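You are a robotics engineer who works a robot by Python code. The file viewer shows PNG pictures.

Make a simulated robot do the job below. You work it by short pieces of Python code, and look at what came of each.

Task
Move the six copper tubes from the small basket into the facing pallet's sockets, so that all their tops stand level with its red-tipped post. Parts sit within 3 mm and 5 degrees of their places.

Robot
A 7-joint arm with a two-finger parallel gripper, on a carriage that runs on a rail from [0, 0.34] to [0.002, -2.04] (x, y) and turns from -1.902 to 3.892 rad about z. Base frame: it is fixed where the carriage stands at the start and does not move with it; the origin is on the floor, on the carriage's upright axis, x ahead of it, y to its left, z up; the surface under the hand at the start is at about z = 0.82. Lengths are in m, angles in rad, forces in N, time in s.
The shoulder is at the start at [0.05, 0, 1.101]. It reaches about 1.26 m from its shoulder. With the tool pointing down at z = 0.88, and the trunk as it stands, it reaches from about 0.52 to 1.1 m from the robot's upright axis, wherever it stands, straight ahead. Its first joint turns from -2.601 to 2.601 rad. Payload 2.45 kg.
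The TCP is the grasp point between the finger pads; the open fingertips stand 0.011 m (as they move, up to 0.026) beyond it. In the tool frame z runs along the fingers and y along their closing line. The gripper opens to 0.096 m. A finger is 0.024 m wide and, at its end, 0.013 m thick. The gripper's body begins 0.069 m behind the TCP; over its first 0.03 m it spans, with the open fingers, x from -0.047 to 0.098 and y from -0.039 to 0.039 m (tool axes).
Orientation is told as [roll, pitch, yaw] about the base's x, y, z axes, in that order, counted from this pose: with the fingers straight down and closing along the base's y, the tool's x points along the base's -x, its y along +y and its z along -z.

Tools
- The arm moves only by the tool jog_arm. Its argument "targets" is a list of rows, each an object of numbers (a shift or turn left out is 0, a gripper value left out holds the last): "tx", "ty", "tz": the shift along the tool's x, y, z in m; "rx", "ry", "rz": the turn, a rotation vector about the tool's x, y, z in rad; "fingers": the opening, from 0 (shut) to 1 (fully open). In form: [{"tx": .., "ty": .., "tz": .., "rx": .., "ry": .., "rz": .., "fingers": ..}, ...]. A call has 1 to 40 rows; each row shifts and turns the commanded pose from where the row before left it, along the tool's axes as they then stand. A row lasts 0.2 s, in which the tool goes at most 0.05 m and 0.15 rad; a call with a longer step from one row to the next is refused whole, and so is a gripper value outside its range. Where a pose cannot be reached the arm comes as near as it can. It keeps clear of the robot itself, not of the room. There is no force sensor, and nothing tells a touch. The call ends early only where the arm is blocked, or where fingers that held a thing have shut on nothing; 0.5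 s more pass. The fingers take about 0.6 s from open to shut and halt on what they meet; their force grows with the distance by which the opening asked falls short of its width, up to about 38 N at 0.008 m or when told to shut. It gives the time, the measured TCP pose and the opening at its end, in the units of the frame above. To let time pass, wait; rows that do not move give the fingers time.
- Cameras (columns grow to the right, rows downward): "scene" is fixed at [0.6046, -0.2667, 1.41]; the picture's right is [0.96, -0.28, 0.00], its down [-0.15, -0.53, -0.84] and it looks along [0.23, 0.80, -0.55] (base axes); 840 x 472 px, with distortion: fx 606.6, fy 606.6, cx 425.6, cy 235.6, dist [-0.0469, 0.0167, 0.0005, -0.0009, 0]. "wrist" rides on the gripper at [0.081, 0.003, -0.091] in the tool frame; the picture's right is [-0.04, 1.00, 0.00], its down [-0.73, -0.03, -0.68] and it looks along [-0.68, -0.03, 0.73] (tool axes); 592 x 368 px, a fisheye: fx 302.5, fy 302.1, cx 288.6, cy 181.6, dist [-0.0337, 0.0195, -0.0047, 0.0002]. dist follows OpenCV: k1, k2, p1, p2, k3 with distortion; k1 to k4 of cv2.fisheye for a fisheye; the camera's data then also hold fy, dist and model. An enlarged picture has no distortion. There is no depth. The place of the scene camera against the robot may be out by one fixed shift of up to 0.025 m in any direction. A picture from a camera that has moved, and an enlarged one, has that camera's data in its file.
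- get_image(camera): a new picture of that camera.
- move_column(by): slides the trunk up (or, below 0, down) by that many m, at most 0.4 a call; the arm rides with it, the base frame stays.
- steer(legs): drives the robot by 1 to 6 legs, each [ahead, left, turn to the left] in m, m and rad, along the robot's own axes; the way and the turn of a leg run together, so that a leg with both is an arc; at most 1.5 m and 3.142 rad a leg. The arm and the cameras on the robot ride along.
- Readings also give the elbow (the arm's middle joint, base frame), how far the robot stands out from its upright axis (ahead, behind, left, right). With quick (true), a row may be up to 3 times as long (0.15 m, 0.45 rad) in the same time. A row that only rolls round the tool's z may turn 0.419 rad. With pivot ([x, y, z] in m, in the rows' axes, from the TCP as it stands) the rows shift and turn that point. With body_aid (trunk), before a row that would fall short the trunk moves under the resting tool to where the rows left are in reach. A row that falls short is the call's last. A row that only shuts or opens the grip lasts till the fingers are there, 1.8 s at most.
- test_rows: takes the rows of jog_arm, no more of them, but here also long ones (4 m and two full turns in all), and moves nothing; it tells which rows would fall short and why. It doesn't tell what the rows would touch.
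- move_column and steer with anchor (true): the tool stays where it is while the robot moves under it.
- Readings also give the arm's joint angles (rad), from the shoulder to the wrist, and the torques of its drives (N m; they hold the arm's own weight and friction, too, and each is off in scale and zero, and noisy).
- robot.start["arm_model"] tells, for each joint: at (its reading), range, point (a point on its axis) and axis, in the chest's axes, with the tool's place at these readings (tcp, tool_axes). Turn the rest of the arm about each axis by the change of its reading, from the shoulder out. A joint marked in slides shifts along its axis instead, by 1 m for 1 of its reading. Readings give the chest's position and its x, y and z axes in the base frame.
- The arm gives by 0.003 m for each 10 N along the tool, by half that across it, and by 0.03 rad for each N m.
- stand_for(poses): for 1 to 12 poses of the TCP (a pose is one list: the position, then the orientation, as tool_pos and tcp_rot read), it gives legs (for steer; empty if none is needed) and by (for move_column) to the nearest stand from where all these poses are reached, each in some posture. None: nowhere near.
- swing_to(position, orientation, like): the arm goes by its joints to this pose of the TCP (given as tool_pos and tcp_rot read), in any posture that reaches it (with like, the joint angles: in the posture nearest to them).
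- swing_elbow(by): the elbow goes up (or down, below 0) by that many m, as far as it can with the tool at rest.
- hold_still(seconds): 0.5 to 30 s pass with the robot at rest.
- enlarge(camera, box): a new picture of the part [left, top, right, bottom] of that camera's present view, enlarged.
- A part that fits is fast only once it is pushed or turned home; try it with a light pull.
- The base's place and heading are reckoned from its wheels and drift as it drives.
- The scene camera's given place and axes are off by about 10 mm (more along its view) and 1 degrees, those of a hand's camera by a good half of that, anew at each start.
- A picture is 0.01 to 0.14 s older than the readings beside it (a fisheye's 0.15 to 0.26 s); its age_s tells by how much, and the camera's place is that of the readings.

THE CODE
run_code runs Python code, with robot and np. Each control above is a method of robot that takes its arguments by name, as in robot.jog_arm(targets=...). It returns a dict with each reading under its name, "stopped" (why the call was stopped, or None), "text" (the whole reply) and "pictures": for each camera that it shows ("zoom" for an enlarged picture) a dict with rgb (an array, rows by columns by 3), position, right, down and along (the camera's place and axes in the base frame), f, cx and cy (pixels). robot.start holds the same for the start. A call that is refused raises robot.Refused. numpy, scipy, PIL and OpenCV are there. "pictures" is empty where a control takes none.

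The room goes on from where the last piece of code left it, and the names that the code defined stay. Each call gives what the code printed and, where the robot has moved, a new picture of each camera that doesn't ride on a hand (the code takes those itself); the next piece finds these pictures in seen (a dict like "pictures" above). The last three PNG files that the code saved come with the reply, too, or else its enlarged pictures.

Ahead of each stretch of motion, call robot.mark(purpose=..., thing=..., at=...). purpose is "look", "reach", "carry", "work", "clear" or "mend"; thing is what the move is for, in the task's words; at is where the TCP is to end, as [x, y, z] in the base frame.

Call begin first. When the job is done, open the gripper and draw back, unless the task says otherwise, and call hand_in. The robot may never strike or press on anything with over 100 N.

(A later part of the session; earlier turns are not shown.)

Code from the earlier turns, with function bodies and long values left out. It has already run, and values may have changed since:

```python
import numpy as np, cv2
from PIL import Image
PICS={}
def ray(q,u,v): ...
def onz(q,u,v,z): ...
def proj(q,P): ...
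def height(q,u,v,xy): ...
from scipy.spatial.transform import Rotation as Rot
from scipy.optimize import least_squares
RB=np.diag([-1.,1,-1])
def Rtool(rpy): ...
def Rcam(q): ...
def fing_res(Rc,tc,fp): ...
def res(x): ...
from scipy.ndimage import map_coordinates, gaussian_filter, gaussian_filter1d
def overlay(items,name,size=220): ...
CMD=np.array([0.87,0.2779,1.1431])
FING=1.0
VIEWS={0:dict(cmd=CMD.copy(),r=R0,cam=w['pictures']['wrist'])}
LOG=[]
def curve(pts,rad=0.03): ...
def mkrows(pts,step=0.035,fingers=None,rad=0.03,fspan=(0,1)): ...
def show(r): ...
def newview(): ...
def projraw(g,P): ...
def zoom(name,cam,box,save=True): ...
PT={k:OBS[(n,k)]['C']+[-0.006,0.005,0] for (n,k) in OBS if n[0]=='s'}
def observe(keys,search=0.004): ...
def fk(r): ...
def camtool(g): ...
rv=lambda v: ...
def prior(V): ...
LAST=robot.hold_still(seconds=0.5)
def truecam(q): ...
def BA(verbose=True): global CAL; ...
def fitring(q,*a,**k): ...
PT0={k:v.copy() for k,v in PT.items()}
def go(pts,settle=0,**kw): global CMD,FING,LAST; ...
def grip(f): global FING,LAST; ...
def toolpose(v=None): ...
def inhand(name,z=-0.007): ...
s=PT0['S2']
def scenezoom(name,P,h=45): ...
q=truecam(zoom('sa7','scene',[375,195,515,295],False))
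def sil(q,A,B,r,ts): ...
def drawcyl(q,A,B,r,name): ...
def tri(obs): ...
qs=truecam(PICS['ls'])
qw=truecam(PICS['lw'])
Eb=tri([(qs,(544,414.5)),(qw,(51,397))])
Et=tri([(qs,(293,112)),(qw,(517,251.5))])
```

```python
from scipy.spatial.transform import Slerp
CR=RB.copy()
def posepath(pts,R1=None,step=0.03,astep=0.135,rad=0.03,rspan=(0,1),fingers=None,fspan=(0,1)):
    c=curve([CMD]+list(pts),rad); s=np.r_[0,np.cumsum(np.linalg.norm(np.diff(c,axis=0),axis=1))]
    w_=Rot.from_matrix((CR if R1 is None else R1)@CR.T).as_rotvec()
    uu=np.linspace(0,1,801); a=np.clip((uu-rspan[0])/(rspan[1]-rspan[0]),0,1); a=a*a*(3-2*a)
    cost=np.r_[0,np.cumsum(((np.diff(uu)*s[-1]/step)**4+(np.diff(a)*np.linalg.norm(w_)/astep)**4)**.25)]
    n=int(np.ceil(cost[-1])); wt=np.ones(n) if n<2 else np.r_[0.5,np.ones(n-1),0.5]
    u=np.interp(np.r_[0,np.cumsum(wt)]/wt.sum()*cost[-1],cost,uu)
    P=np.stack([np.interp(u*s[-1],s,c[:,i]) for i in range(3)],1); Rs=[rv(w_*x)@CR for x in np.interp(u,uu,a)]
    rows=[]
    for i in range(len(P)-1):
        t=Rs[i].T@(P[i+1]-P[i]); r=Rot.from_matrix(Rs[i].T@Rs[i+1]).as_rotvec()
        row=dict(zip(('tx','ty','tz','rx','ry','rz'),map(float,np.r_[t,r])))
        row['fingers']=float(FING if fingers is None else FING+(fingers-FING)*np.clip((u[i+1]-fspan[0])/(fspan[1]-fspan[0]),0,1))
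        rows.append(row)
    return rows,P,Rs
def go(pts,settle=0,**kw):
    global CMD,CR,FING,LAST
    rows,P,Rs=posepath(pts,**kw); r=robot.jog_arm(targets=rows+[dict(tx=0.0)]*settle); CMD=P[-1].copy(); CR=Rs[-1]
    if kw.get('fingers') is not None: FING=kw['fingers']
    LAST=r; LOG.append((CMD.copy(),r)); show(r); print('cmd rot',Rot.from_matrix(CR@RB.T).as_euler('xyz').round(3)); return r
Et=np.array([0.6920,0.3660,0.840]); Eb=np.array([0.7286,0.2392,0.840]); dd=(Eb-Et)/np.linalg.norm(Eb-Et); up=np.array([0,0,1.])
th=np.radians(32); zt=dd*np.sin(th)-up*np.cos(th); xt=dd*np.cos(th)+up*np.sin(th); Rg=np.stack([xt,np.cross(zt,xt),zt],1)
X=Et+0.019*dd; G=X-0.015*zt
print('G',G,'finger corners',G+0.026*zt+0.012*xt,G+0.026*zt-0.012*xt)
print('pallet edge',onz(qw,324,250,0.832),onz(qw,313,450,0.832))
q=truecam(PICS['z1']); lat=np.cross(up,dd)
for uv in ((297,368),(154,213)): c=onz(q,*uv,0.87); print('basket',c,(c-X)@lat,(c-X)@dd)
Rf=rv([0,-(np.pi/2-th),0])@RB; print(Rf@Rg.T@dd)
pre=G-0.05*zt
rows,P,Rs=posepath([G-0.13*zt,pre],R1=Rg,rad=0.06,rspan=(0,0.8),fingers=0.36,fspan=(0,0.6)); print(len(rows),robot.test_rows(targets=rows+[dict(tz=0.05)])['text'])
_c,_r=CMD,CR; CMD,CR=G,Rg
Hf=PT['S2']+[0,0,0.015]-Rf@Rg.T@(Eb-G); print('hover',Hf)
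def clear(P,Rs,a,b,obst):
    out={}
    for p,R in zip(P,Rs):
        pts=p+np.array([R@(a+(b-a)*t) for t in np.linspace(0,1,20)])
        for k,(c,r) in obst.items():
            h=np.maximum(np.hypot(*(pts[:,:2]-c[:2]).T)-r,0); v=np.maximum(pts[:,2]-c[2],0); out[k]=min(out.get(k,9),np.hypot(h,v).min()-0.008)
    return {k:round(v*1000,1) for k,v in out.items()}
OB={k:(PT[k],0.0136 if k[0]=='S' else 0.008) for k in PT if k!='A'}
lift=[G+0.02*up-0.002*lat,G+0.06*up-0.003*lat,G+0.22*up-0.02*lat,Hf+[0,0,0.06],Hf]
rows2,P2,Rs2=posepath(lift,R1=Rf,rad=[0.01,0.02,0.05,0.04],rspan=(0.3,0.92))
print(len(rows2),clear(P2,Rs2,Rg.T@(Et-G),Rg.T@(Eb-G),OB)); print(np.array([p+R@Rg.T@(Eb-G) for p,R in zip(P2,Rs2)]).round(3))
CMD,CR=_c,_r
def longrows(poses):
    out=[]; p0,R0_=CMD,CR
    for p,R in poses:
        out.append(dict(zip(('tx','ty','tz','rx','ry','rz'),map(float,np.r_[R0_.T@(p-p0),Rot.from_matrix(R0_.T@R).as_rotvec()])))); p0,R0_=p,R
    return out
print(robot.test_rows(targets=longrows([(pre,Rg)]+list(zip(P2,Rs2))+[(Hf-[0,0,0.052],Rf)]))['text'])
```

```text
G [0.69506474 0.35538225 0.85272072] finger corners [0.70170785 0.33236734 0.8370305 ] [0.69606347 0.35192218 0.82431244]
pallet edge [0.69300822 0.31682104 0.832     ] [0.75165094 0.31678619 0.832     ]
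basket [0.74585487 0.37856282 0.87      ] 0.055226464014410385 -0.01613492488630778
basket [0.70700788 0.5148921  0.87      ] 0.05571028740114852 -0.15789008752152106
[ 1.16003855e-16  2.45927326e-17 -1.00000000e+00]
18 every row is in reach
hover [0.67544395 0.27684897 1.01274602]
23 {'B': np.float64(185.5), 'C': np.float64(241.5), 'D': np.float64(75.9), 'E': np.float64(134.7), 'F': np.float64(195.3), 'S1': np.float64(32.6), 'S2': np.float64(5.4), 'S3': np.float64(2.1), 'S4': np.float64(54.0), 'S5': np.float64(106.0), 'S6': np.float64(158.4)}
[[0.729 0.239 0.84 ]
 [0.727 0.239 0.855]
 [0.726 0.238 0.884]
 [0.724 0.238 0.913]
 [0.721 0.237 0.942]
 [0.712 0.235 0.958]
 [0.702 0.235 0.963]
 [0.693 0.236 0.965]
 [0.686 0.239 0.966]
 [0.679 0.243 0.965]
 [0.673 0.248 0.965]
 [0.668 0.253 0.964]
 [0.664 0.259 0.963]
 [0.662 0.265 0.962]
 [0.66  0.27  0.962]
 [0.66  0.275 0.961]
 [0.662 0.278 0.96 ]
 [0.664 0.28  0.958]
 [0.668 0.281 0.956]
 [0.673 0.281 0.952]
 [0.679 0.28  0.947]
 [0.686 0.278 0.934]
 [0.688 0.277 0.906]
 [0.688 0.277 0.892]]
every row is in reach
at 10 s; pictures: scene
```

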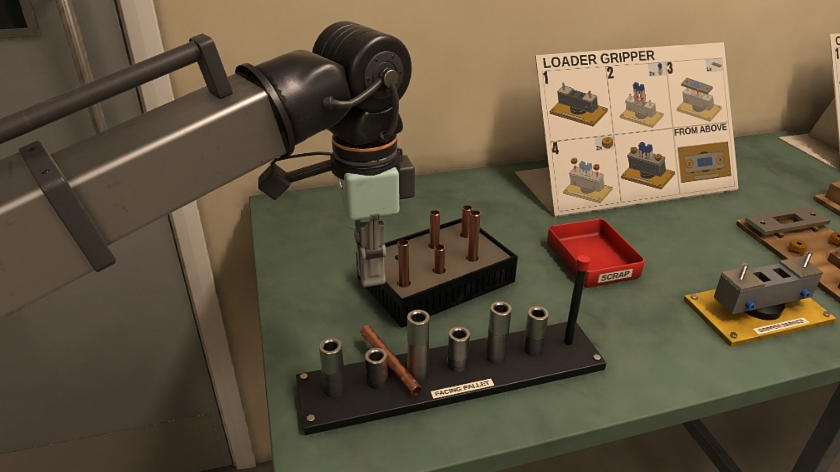

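```python
robot.mark(purpose='mend',thing='fallen longest copper tube',at=G.tolist())
pre=G-0.045*zt
go([G-0.10*zt,pre],R1=Rg,rad=0.05,rspan=(0,0.85),fingers=0.36,fspan=(0,0.6),settle=1)
print(LAST['joint angles'])
newview()
qw=truecam(zoom('h','wrist',[200,20,380,200])); qs=scenezoom('s',G,50)
drawcyl(qw,Et,Eb,0.0079,'h.png'); drawcyl(qs,Et,Eb,0.0079,'s.png');
```

```text
t 13.7 cmd [0.6885 0.3783 0.8909] pos [0.69, 0.3789, 0.8906] d [ 1.5  0.6 -0.3] rot [-0.001, 0.558, 1.855] w 0.0354 tq [1.51, 22.03, -0.65, -3.25, -0.33, -0.32, -0.19] stopped None
cmd rot [-0.     0.559  1.852]
[-0.679, 1.538, 0.147, 0.175, -0.52, -1.749, -1.215]
at 14 s; pictures: scene, w.png, h.png, s.png
```

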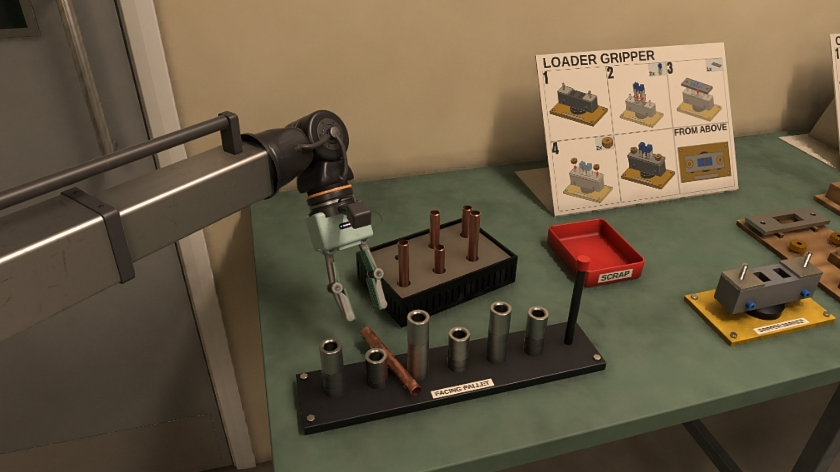

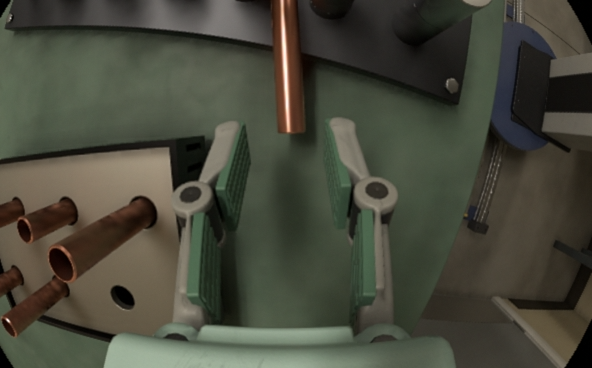

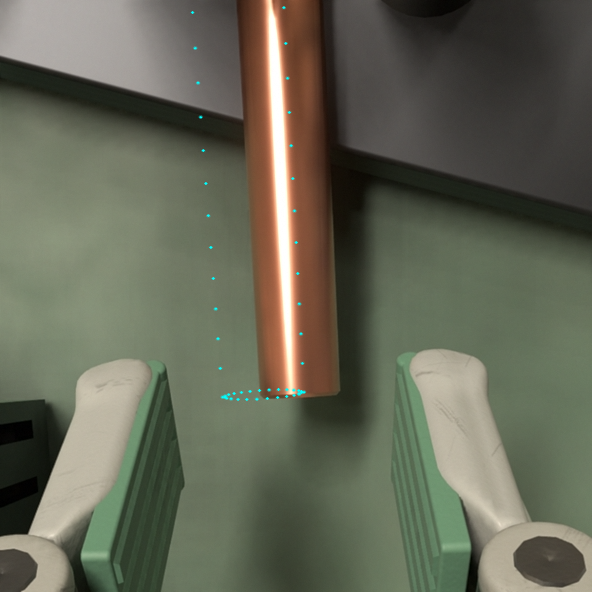

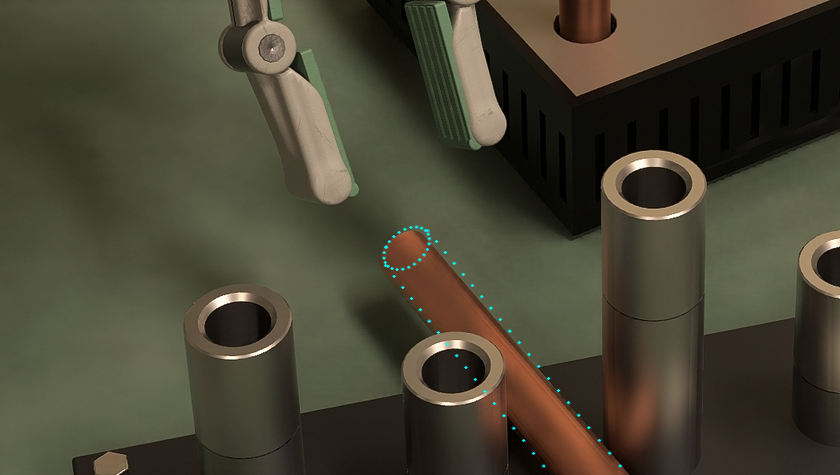

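```python
def prior(V):
    a,ar=camtool(V['cam']); b,br=fk(V['r']); c=np.array(V['r']['tool_pos']); cr=Rot.from_euler('xyz',V['r']['tcp_rot']).as_rotvec()
    return (0.4*a+0.2*(b+[0.0005,-0.0004,0])+0.4*c),(ar+br+cr)/3
V=VIEWS[max(VIEWS)]; print(camtool(V['cam']),fk(V['r']),prior(V))
qw=truecam(PICS['h']); drawcyl(qw,Et,Eb,0.0079,'h.png')
a=onz(qw,300,392,0.84); b=onz(qw,281.5,2,0.84); p,R=toolpose()
print(a,b,'tool frame',R.T@(a-p),R.T@(b-p))
```

```text
(array([0.68944297, 0.38002465, 0.8902078 ]), array([-0.51564655,  0.38709179,  1.79756835])) (array([0.68963769, 0.38091383, 0.8916817 ]), array([-0.51555049,  0.38870258,  1.80038515])) (array([0.68980473, 0.37967263, 0.89065946]), array([-0.51589123,  0.38719347,  1.79955943]))
[0.69276995 0.36153427 0.84      ] [0.71344564 0.29510586 0.84      ] tool frame [-0.0113696   0.00222055  0.05263055] [0.04762342 0.0009408  0.08948708]
at 14 s; pictures: h.png
```

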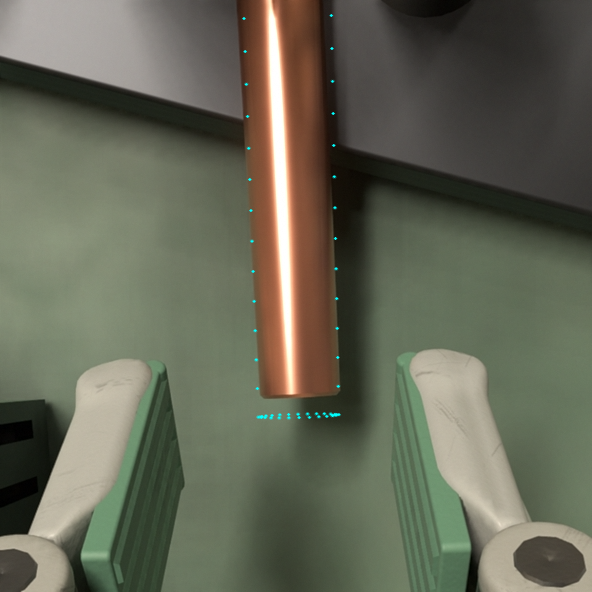

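```python
observe(['B','D','E'],search=0.006)
BA()
qs=truecam(PICS['s']); p,R=toolpose()
print(proj(qs,[p+R@np.array([sx*0.0122,sy*0.018,0.0255]) for sx in (1,-1) for sy in (1,-1)]))
qw=truecam(PICS['h']); print('pallet edge',onz(qw,0,57,0.832),onz(qw,590,210,0.832))
a=onz(qw,300,395,0.84); b=onz(qw,281.5,2,0.84); print(a,b,'tool frame',R.T@(a-p),R.T@(b-p))
qs=scenezoom('ls2',[0.714,0.31,0.84],48)
Image.fromarray(np.clip(128+2*(qs['rgb'].astype(int)-PICS['ls']['rgb']),0,255).astype(np.uint8)).save('d.png')
```

```text
w8D [0.7612 0.4218 0.9364] d [-0.4 -4.3] 0.00669 1e-05 72
w8E [0.8204 0.4397 0.9064] d [-0.8 -3.6] 0.00674 0.0 72
cost 33.63161928215055 n 281 wrist [0.0074 0.003  0.0016 0.0002 0.0023 0.0005] sd [0.0004 0.0003 0.0011] scene [ 0.0012 -0.011  -0.     -0.0134  0.0001 -0.0009] rad [0.00683 0.00678 0.01306 0.01301] pad [0.0121 0.0434] [0.9066 0.8773 0.0101 0.6342 0.2762 0.0542 0.    ]
view 2 [-0.2  0.  -0.8 -2.8  1.8  1.3] tool [0.7753 0.4956 0.9978] [ 0.0005 -0.0028 -0.0001] cmd [0.775 0.496 1.   ]
view 3 [-0.  -0.2 -0.8 -0.4  1.   0.4] tool [0.7755 0.4953 0.9979] [ 0.003  -0.0036  0.    ] cmd [0.775 0.496 1.   ]
view 7 [ 0.1 -0.3  1.3  0.8 -0.5 -0.5] tool [0.6875 0.2772 1.0228] [ 0.0029 -0.0032 -0.0006] cmd [0.6881 0.277  1.022 ]
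view 8 [-0.4  2.   0.7 -0.3  0.1 -0. ] tool [0.6894 0.3816 0.8913] [-0.5162  0.3872  1.7996] cmd [0.6885 0.3783 0.8909]
A [0.7739 0.4919 0.9569] [0.5 0.4 1.1]
B [0.8338 0.5093 0.9268] [0.5 0.5 1.2]
C [0.8935 0.5266 0.9168] [0.6 0.6 1.2]
D [0.7618 0.4257 0.9367] [0.4 0.4 1.1]
E [0.8216 0.4431 0.9066] [0.5 0.4 1.2]
F [0.8813 0.4603 0.9469] [0.5 0.5 1.1]
S1 [0.6341 0.2762 0.9075] [0.5 0.6 1.2]
S2 [0.6884 0.2763 0.8773] [0.5 0.5 1.2]
S3 [0.7425 0.2762 0.9276] [0.5 0.5 1.2]
S4 [0.7967 0.2761 0.8874] [0.5 0.5 1.2]
S5 [0.8509 0.2762 0.9176] [0.5 0.5 1.2]
S6 [0.9051 0.2762 0.8974] [0.6 0.5 1.2]
{0: array([0.0487, 0.0502, 0.0101]), 2: array([0.02  , 0.0215, 0.0244])}
[[362.23270122 187.48822755]
 [474.31904324 144.55523684]
 [332.2363352  181.70838077]
 [442.03531209 139.98329065]]
pallet edge [0.76513159 0.31667212 0.832     ] [0.64604852 0.31574534 0.832     ]
[0.69218172 0.36464446 0.84      ] [0.71325334 0.29707471 0.84      ] tool frame [-0.01271864  0.00209741  0.05259187] [0.04728937 0.00076113 0.09010104]
at 14 s; pictures: ov.png, ls2.png, d.png
```

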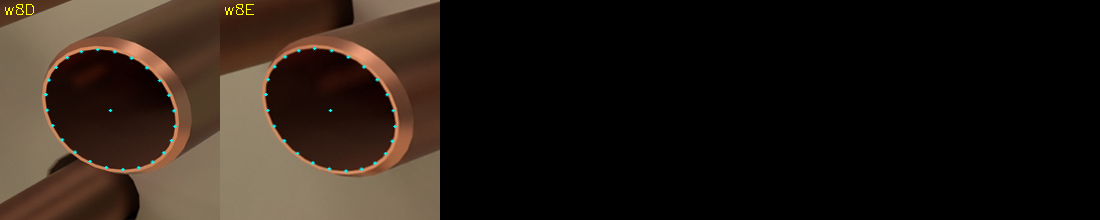

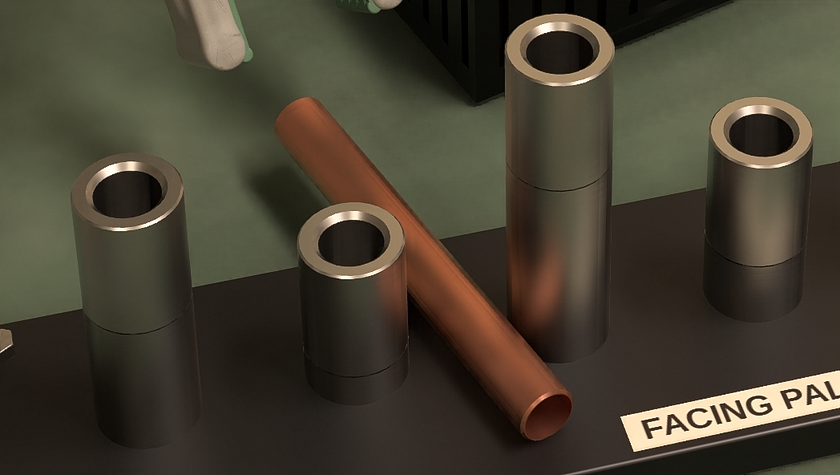

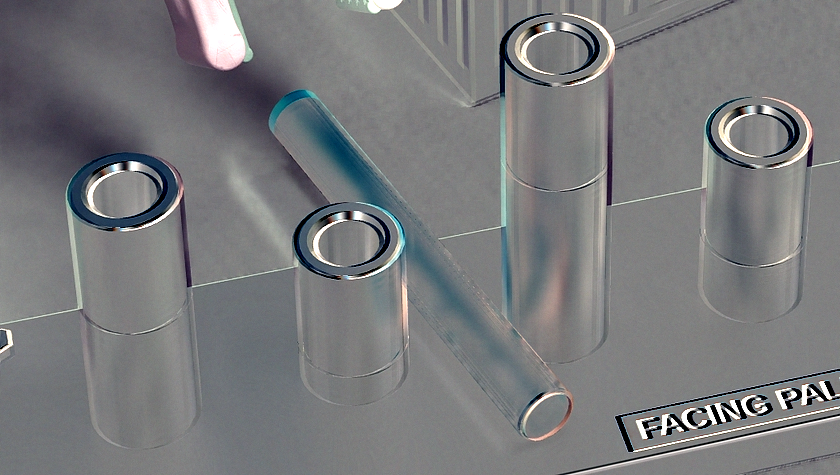

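```python
G=CMD+0.045*zt+0.0014*Rg[:,1]+0.003*dd; Rg=rv([0,0,0.018])@Rg
robot.mark(purpose='mend',thing='fallen longest copper tube',at=G.tolist())
go([G],R1=Rg,step=0.016,rspan=(0,0.6))
newview(); zoom('h0','wrist',[200,20,380,200])
grip(0.0)
newview(); zoom('h','wrist',[200,20,380,200]); qs=scenezoom('s',[0.714,0.31,0.85],55)
Image.fromarray(np.hstack([PICS['h0']['rgb'],PICS['h']['rgb']])).save('h.png')
```

```text
t 15.0 cmd [0.6946 0.3521 0.8527] pos [0.6944, 0.3524, 0.8509] d [-0.2  0.3 -1.8] rot [0.002, 0.558, 1.875] w 0.0354 tq [1.06, 21.72, -3.4, -5.3, -0.38, -0.24, -0.15] stopped None
cmd rot [-0.     0.559  1.87 ]
t 15.5 cmd [0.6946 0.3521 0.8527] pos [0.6944, 0.3524, 0.8509] d [-0.2  0.3 -1.8] rot [0.002, 0.558, 1.875] w 0.0153 tq [1.14, 22.05, -3.35, -5.19, -0.34, -0.38, -0.18] stopped None
at 16 s; pictures: scene, w.png, s.png, h.png
```

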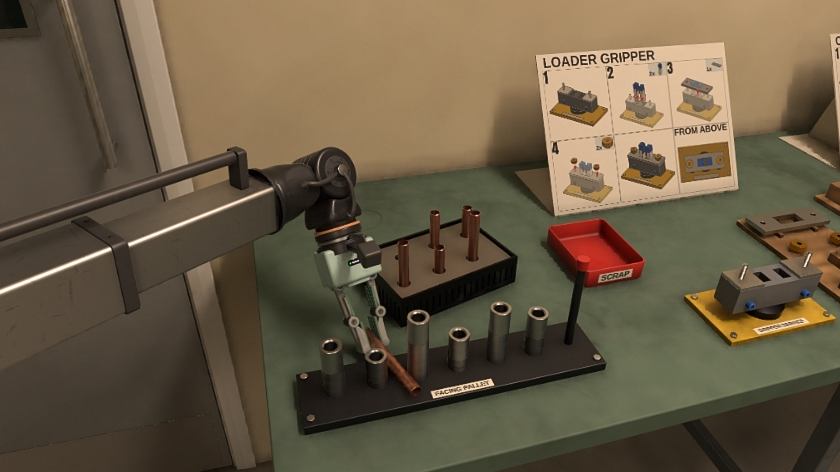

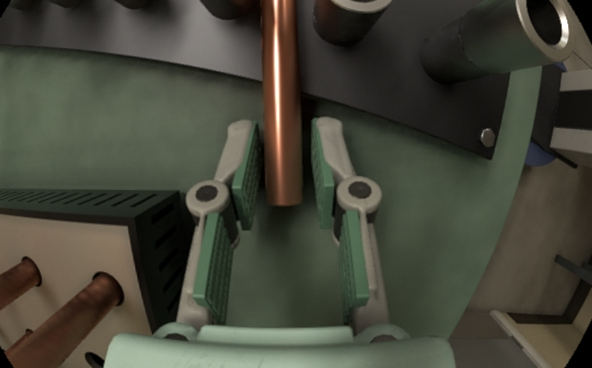

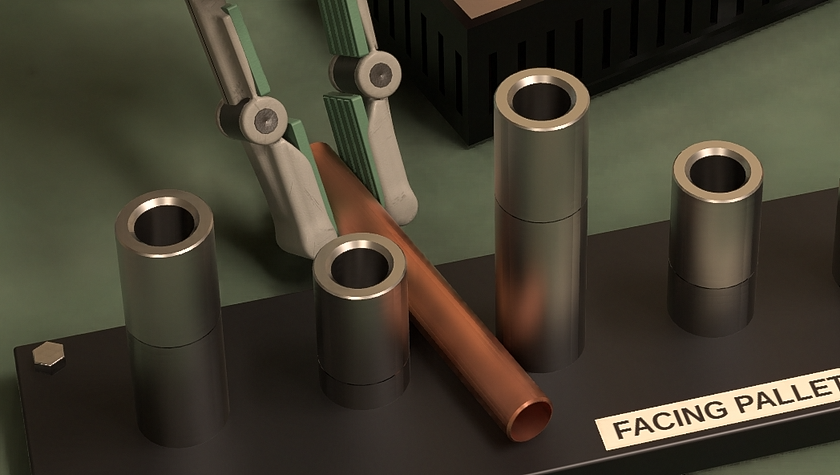

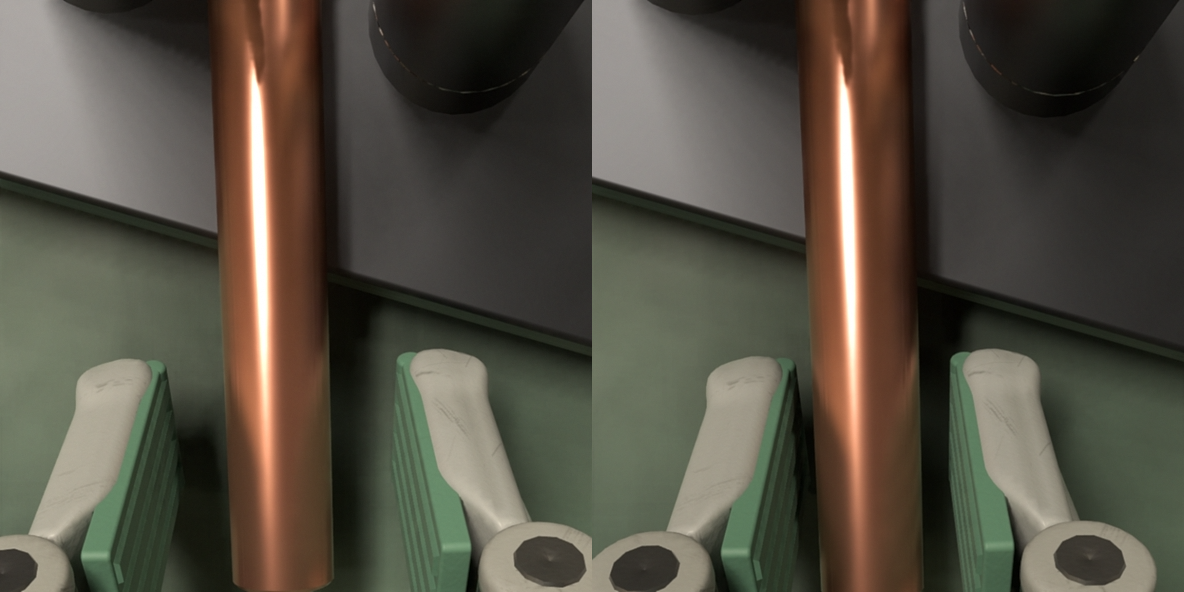

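```python
robot.mark(purpose='mend',thing='fallen longest copper tube',at=(G+0.10*up).tolist())
LAST=robot.hold_still(seconds=0.5); show(LAST)
newview(); zoom('h0','wrist',[170,0,400,230])
go([G+0.02*up-0.002*lat,G+0.055*up-0.003*lat,G+0.105*up-0.009*lat],step=0.018,rad=0.01)
newview(); zoom('h','wrist',[170,0,400,230]); qs=scenezoom('s',[0.714,0.31,0.94],60)
Image.fromarray(np.hstack([PICS['h0']['rgb'],PICS['h']['rgb']])).save('h.png')
```

```text
t 16.0 cmd [0.6946 0.3521 0.8527] pos [0.6944, 0.3524, 0.8509] d [-0.2  0.3 -1.8] rot [0.002, 0.558, 1.875] w 0.0153 tq [1.07, 21.96, -3.09, -5.02, -0.41, -0.4, -0.2] stopped None
t 17.9 cmd [0.6859 0.3496 0.9577] pos [0.6846, 0.3484, 0.9567] d [-1.3 -1.2 -1. ] rot [0.002, 0.558, 1.875] w 0.0153 tq [0.45, 22.36, 3.05, -0.76, -0.58, -0.42, -0.22] stopped None
cmd rot [-0.     0.559  1.87 ]
at 18 s; pictures: scene, w.png, s.png, h.png
```

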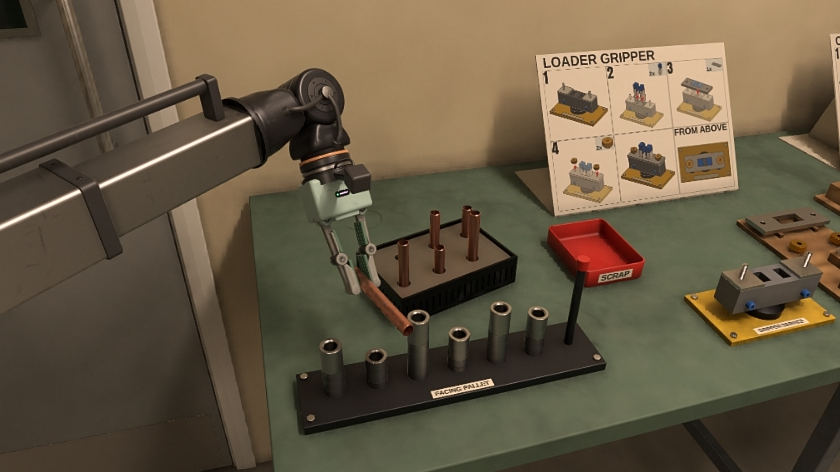

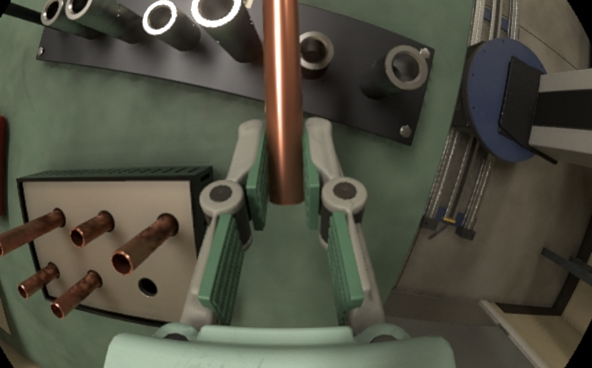

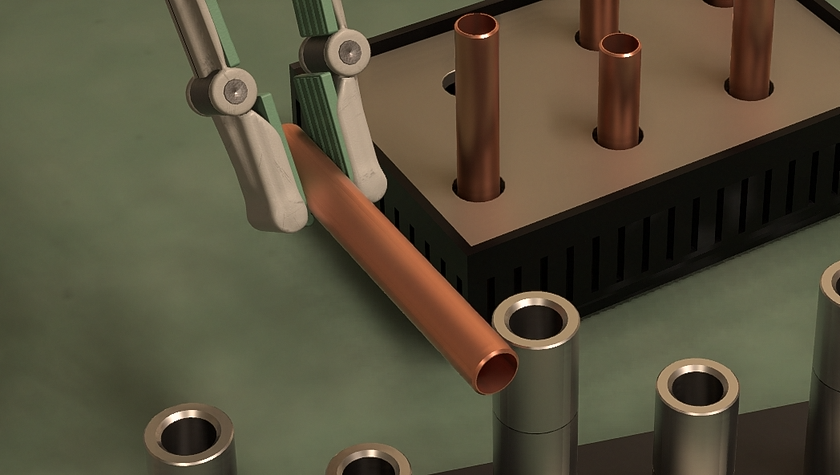

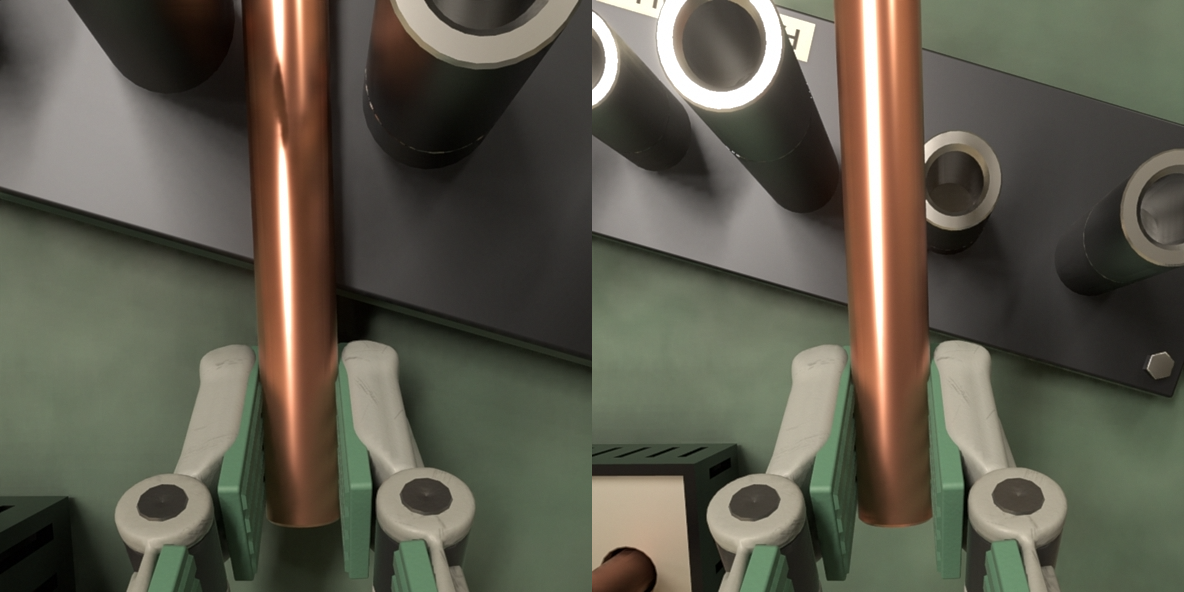

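```python
def edges(q,A,B,r,t0,t1,w=6,n=40):
    im=gaussian_filter(np.sqrt(q['rgb'].astype(float)),(0.7,0.7,0)); out=[]
    for side,E in enumerate(sil(q,A,B,r,np.linspace(t0,t1,n))):
        d=E[-1]-E[0]; nn=np.array([-d[1],d[0]])/np.linalg.norm(d); t=np.arange(-w,w+.01,0.2)
        Xs=E[:,None]+t[None,:,None]*nn
        v=np.stack([map_coordinates(im[...,c],[Xs[...,1],Xs[...,0]],order=1,cval=np.nan) for c in range(3)],-1)
        v=np.concatenate([v,2.5*(v[...,:1]-v[...,1:2])],-1)
        g=np.linalg.norm(gaussian_filter1d(v,2,axis=1,order=1,mode='nearest'),axis=2)
        ok=~np.isnan(g).any(1); g=np.nan_to_num(g); i=g.argmax(1); ok&=(i>2)&(i<len(t)-3)&(g.max(1)>0.08)
        out.append((E+t[i][:,None]*nn)[ok])
    return out
def edgeres(q,A,B,r,ed):
    out=[]
    for E,p in zip(sil(q,A,B,r,np.array([0.1,0.6])),ed):
        d=E[-1]-E[0]; nn=np.array([-d[1],d[0]])/np.linalg.norm(d); out.append((p-E[0])@nn)
    return np.concatenate(out)
def toolcam(q): R=CAL['Rc']; return dict(q,position=CAL['tc'],right=R[:,0],down=R[:,1],along=R[:,2])
# outer radius from a standing tube
q=truecam(PICS['sa7'])
for k in 'DFE':
    A=PT[k]; B=A-[0,0,0.04]; ed=edges(q,A,B,0.0079,0.15,0.9)
    s=least_squares(lambda x:edgeres(q,A+[x[0],0,0],B+[x[1],0,0],x[2],ed),[0,0,0.0079],x_scale=0.001,loss='cauchy',f_scale=0.5); print(k,s.x.round(5))
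p,R=toolpose(); qt=toolcam(PICS['h']); 
xe=onz(qs,496.5,371.5,0.9455); print('end',xe,R.T@(xe-p))
a=np.array([-0.0155,0.0003,0.004]); b=a+0.132*np.array([np.cos(th),0,np.sin(th)])
for rr in (0.0079,0.008):
  for wd in (8,4):
    ed=edges(qt,a,b,rr,0.03,0.7,w=wd)
    s=least_squares(lambda x:edgeres(qt,a+[0,x[0],x[1]],b+[0,x[2],x[3]],rr,ed),np.zeros(4),x_scale=0.001,loss='cauchy',f_scale=0.5)
    a=a+[0,*s.x[:2]]; b=b+[0,*s.x[2:]]
  print(rr,a.round(4),b.round(4),np.degrees(np.arctan2((b-a)[2],(b-a)[0])),np.median(np.abs(s.fun)))
drawcyl(qt,a,b,0.0079,'h.png'); drawcyl(qs,p+R@a,p+R@b,0.0079,'s.png');
```

```text
D [ 0.      -0.00014  0.00794]
F [-0.0003   0.00021  0.00793]
E [ 3.00e-05 -3.00e-05  7.86e-03]
end [0.71988233 0.23627715 0.9455    ] [ 0.09403052 -0.00044224  0.07212489]
0.0079 [-0.0155 -0.0003  0.0049] [ 0.0964 -0.0002  0.0681] 29.443308940352722 0.41030270209814135
0.008 [-0.0155 -0.0004  0.0072] [ 0.0964 -0.0003  0.0696] 29.107663126924823 0.38223158446912875
at 18 s; pictures: h.png, s.png
```

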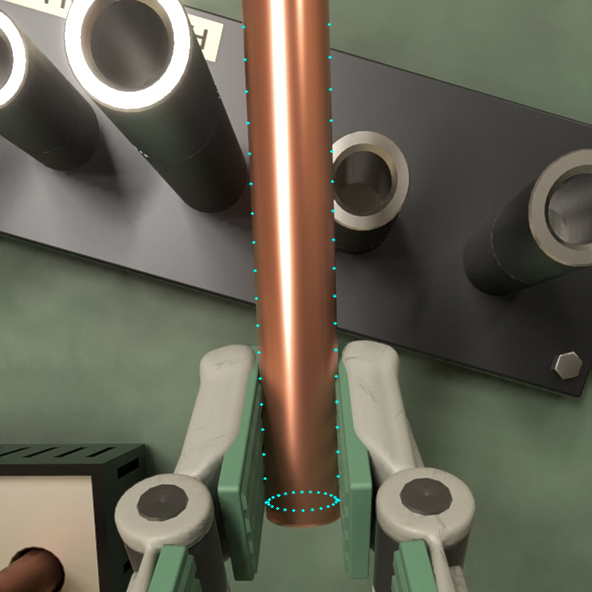

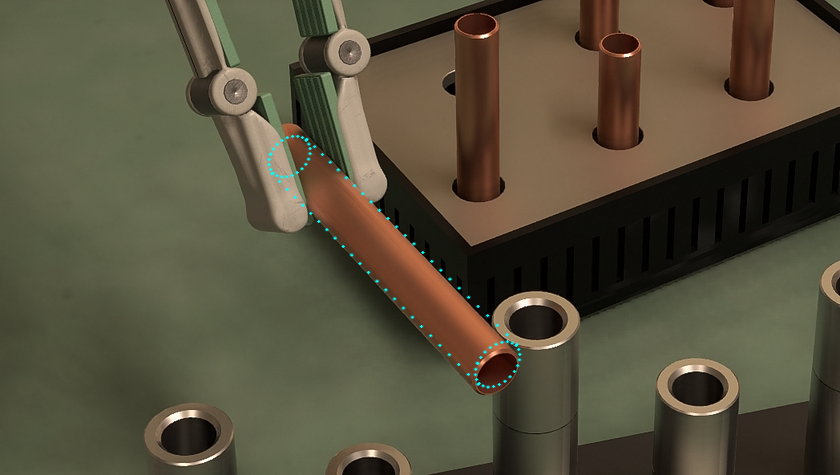

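```python
ta=np.array([-0.0178,-0.0003,0.002]); tb=np.array([0.094,-0.0003,0.072])
Hf=PT['S2']+[0,0,0.013]-Rf@tb
pts=[G+0.205*up-0.02*lat,Hf+[0,0,0.055],Hf]; kw=dict(R1=Rf,rad=[0.06,0.04],rspan=(0.0,0.88),step=0.025,astep=0.12)
rows2,P2,Rs2=posepath(pts,**kw); print(len(rows2),clear(P2,Rs2,ta,tb,OB)); print(np.array([p+R@tb for p,R in zip(P2,Rs2)]).round(3)[::2])
t=robot.test_rows(targets=rows2)['text']; print(t)
if t.startswith('every') and min(clear(P2[:-3],Rs2[:-3],ta,tb,OB).values())>8:
    robot.mark(purpose='carry',thing='longest copper tube',at=(Hf-[0,0,0.049]).tolist())
    go(pts,settle=2,**kw); print(LAST['joint angles'])
    newview(); p,R=toolpose(); qs=scenezoom('s',PT['S2']+[0,0,0.06],62); q2=scenezoom('s1',PT['S2']+[0,0,0.02],38)
    drawcyl(qs,p+R@ta,p+R@tb,0.0079,'s.png')
```

```text
22 {'B': np.float64(195.6), 'C': np.float64(252.9), 'D': np.float64(86.0), 'E': np.float64(149.9), 'F': np.float64(205.5), 'S1': np.float64(32.8), 'S2': np.float64(5.4), 'S3': np.float64(18.9), 'S4': np.float64(84.1), 'S5': np.float64(117.4), 'S6': np.float64(173.3)}
[[0.721 0.237 0.946]
 [0.709 0.235 0.964]
 [0.693 0.235 0.968]
 [0.68  0.239 0.966]
 [0.67  0.246 0.963]
 [0.663 0.254 0.959]
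 [0.66  0.263 0.956]
 [0.661 0.27  0.953]
 [0.666 0.276 0.948]
 [0.675 0.278 0.942]
 [0.686 0.277 0.926]
 [0.688 0.276 0.89 ]]
every row is in reach
t 22.8 cmd [0.6771 0.2766 1.0081] pos [0.6767, 0.2774, 1.0079] d [-0.4  0.8 -0.2] rot [-0.006, -1.013, 0.008] w 0.0153 tq [1.3, 15.87, 2.63, -0.99, -0.26, 0.77, -0.24] stopped None
cmd rot [ 0.    -1.012 -0.   ]
[-0.559, 1.613, 0.019, 0.044, -0.677, -0.799, 0.826]
at 23 s; pictures: scene, w.png, s1.png, s.png
```

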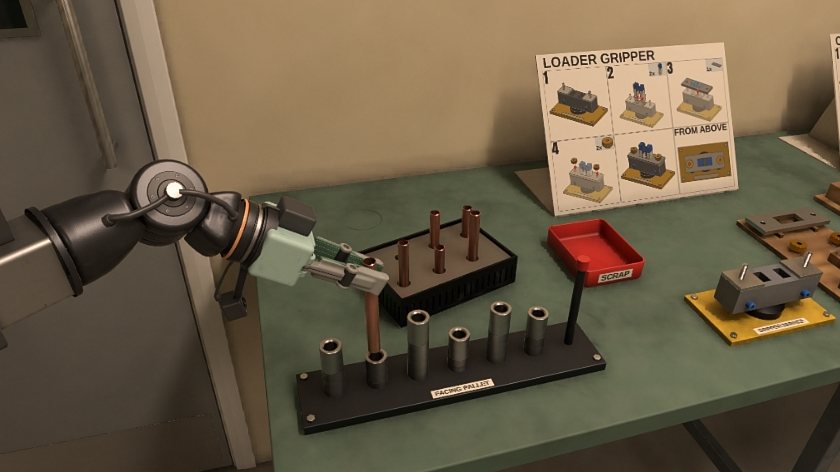

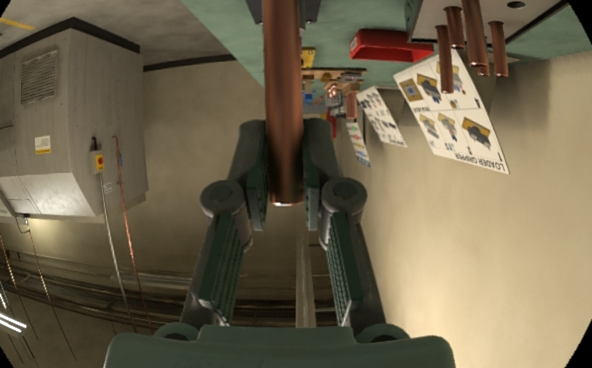

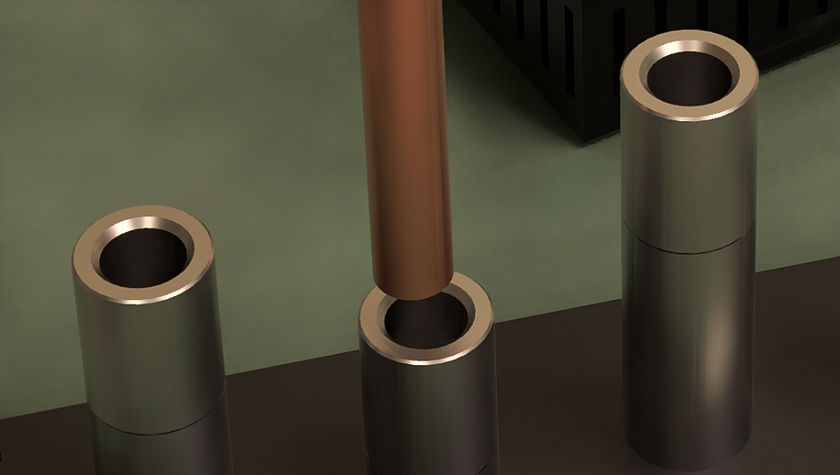

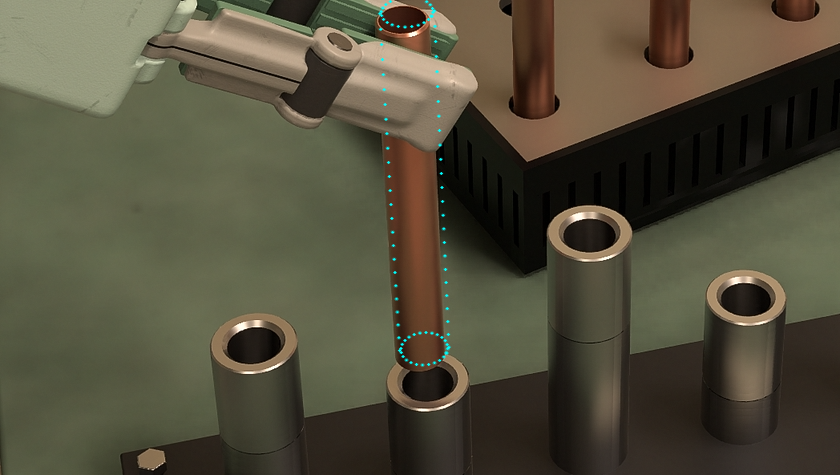

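```python
qw=truecam(zoom('h','wrist',[425,0,525,100])); qv=truecam(zoom('h2','wrist',[235,0,335,100]))
im=qw['rgb'].copy()
for k in 'BCDEF': im=drawcyl(dict(qw,rgb=im),PT[k],PT[k]-[0,0,0.04],0.0079,None)
q0=truecam(PICS['wa']); bolts=[onz(q0,202.5,422.5,0.835),onz(q0,375,417,0.835),onz(q0,182,442,0.832),onz(q0,398,435,0.832)]
print(np.round(bolts,4),proj(qv,bolts))
im2=drawcyl(qv,p+R@ta,p+R@tb,0.0079,None)
for e in proj(qv,bolts): cv2.circle(im2,tuple(np.round(e).astype(int).tolist()),2,(255,255,0),-1)
Image.fromarray(np.hstack([im,im2])).save('h.png')
q3=scenezoom('s3',p+R@ta,30); f=fitring(q3,p+R@ta,0.0068,1,search=0.004); print('top',f['C'],f['r'],'pred',p+R@ta,'bottom pred',p+R@tb)
A=p+R@ta-[0.001,0,0.002]; B=p+R@tb-[0.0015,0,0.002]
for wd in (8,4):
    ed=edges(q2,A,B,0.0079,0.4,0.98,w=wd)
    s=least_squares(lambda x:np.r_[edgeres(q2,A+[x[0],0,x[2]],B+[x[1],0,x[2]],0.0079,ed),3*(proj(q3,A+[x[0],0,x[2]])[0]-f['uv'])],np.zeros(3),x_scale=0.001,loss='soft_l1',f_scale=0.5)
    A=A+[s.x[0],0,s.x[2]]; B=B+[s.x[1],0,s.x[2]]
print(A,B,PT['S2']); drawcyl(q2,A,B,0.0079,'s.png');
```

```text
[[0.9802 0.2364 0.835 ]
 [0.9804 0.3065 0.835 ]
 [0.9899 0.2267 0.832 ]
 [0.9901 0.3163 0.832 ]] [[173.60642905 170.72076115]
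 [423.56830916 160.99317646]
 [143.68638375 173.77933046]
 [455.95719064 161.49433315]]
top [0.68554426 0.27412683 1.02179789] 0.006845508856719283 pred [0.68767732 0.27778844 1.02179789] bottom pred [0.68794097 0.27739801 0.88989255]
[0.68623826 0.27778844 1.01916645] [0.68649521 0.27739801 0.88726111] [0.68837027 0.27625191 0.87726713]
at 23 s; pictures: h.png, s3.png, s.png
```

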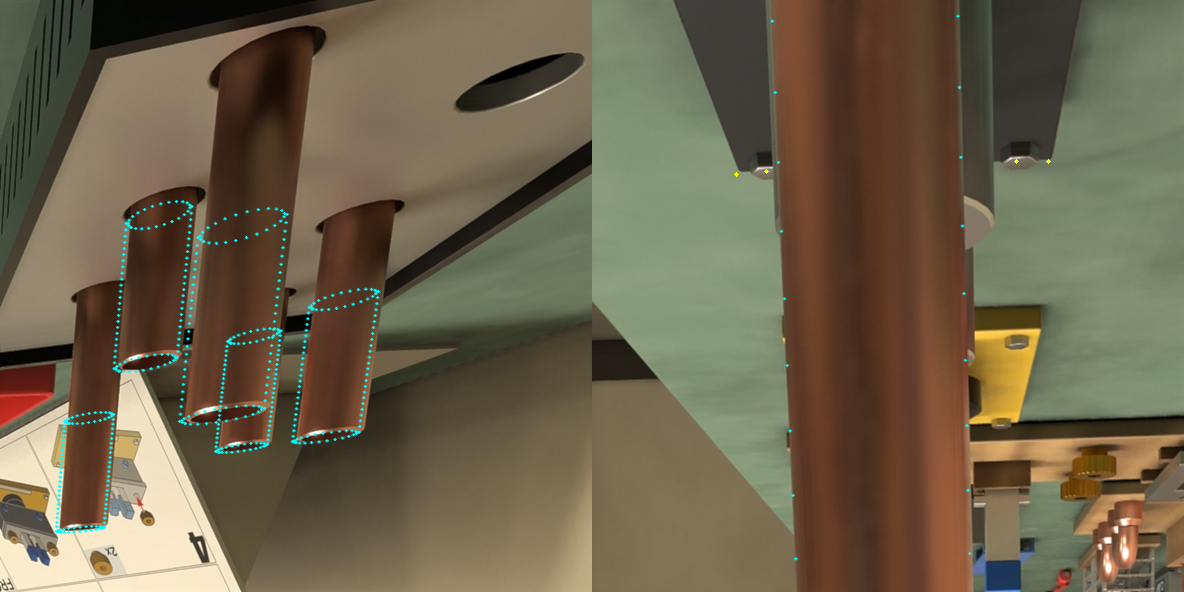

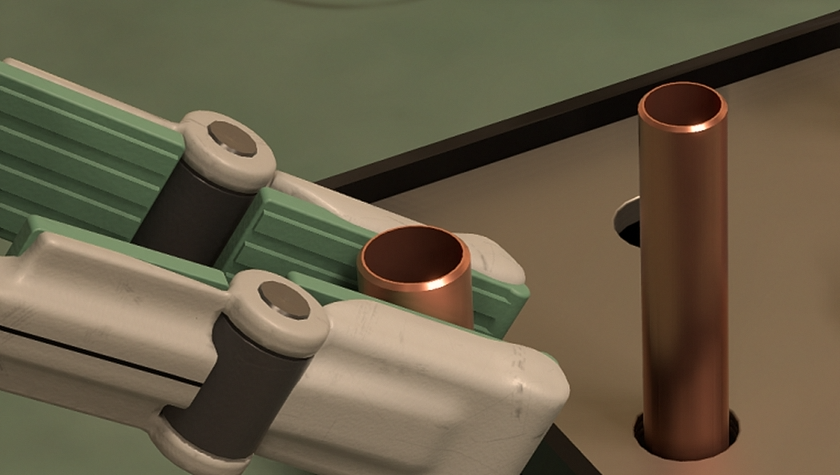

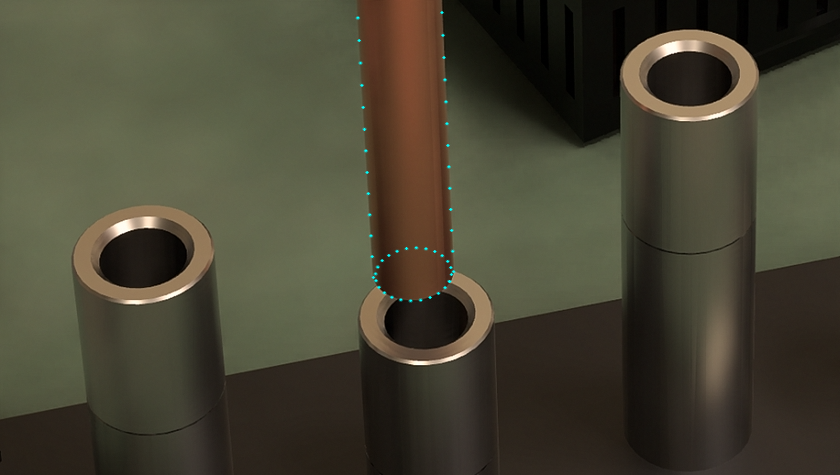

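```python
E=sil(qv,PT['S3'],PT['S3']-[0,0,0.03],0.0137,np.array([0,.5,1])); print(E,qv['f'])
ed=edges(qv,PT['S3'],PT['S3']-[0,0,0.03],0.0137,0.2,0.8,w=12); 
for i in (0,1):
    e=[np.zeros((0,2)),np.zeros((0,2))]; e[i]=ed[i]; print(i,ed[i].mean(0),np.median(edgeres(qv,PT['S3'],PT['S3']-[0,0,0.03],0.0137,e)))
c=CMD+[0.0018,-0.0006,0]
robot.mark(purpose='carry',thing='longest copper tube',at=(c-[0,0,0.045]).tolist())
go([c-[0,0,0.005],c-[0,0,0.019]],step=0.007,rad=0.002)
newview(); q2=scenezoom('s1',PT['S2']+[0,0,0.06],66)
f=fitring(q2,A+[0.0018,-0.0006,-0.019],0.0068,1,search=0.003); top=height(q2,*f['uv'],PT['S2'][:2]); print(top)
drawcyl(q2,np.r_[PT['S2'][:2],top[2]],PT['S2'],0.0079,'s1.png');
```

```text
[array([[396.96984871, 225.83801876],
       [394.86862706,  91.94631937],
       [392.6971134 , -46.42444963]]), array([[175.22823696, 231.68901125],
       [169.47399711,  97.77529886],
       [163.52708806, -40.62224578]])] 1386.0
0 [400.40505273  89.81225177] 5.59999999999989
1 [176.28055454  97.19953358] 7.599999999999904
t 24.1 cmd [0.6789 0.276  0.9891] pos [0.6787, 0.2765, 0.9895] d [-0.2  0.5  0.4] rot [-0.006, -1.013, 0.006] w 0.0153 tq [0.7, 15.35, 1.13, -2.38, -0.42, 0.65, -0.21] stopped None
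cmd rot [ 0.    -1.012 -0.   ]
[0.68818408 0.27628516 1.00081077]
at 24 s; pictures: scene, w.png, s1.png
```

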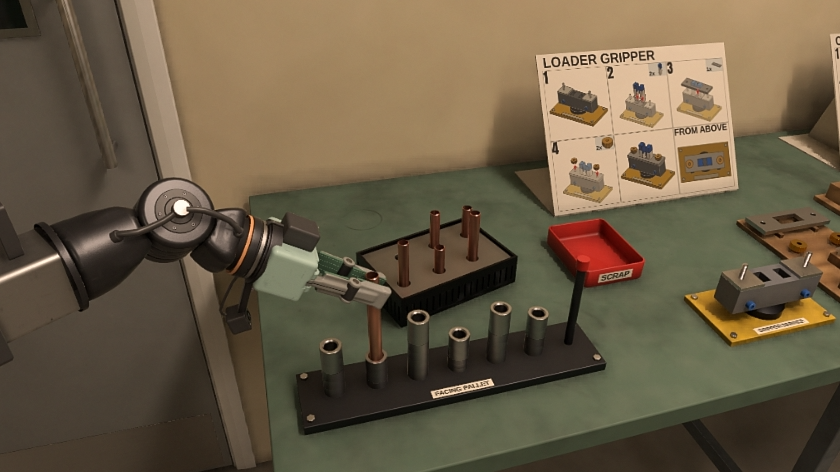

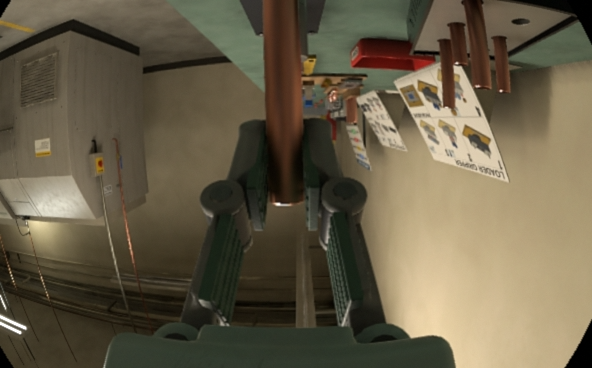

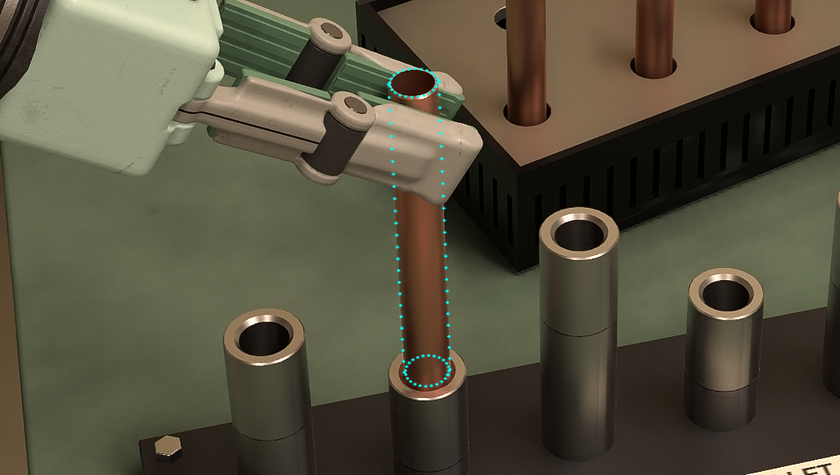

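```python
PP=tri([(truecam(PICS['wa']),(297,563.5)),(truecam(PICS['z2']),(728,44))]); print('post',PP)
qp=scenezoom('post',PP,30)
dz=top[2]-PP[2]; print(dz)
if 0.022<dz<0.031:
    robot.mark(purpose='carry',thing='longest copper tube',at=(CMD-[0,0,dz]).tolist())
    go([CMD-[0,0,dz]],step=0.009)
    newview(); q2=scenezoom('s1',PT['S2']+[0,0,0.05],60)
    f=fitring(q2,np.r_[PT['S2'][:2],PP[2]],0.0068,1,search=0.003); top=height(q2,*f['uv'],PT['S2'][:2]); print(top)
print(proj(qp,PP))
```

```text
post [0.95834624 0.27616072 0.9735757 ]
0.0272350712805971
t 25.4 cmd [0.6789 0.276  0.9619] pos [0.6781, 0.2756, 0.9633] d [-0.8 -0.4  1.4] rot [-0.001, -1.017, 0.005] w 0.0153 tq [1.03, 14.67, -2.34, -4.73, -0.19, 0.12, -0.32] stopped None
cmd rot [ 0.    -1.012 -0.   ]
[0.68763742 0.27638202 0.97346853]
[[416.52166616 234.58100353]]
at 25 s; pictures: scene, post.png, w.png, s1.png
```

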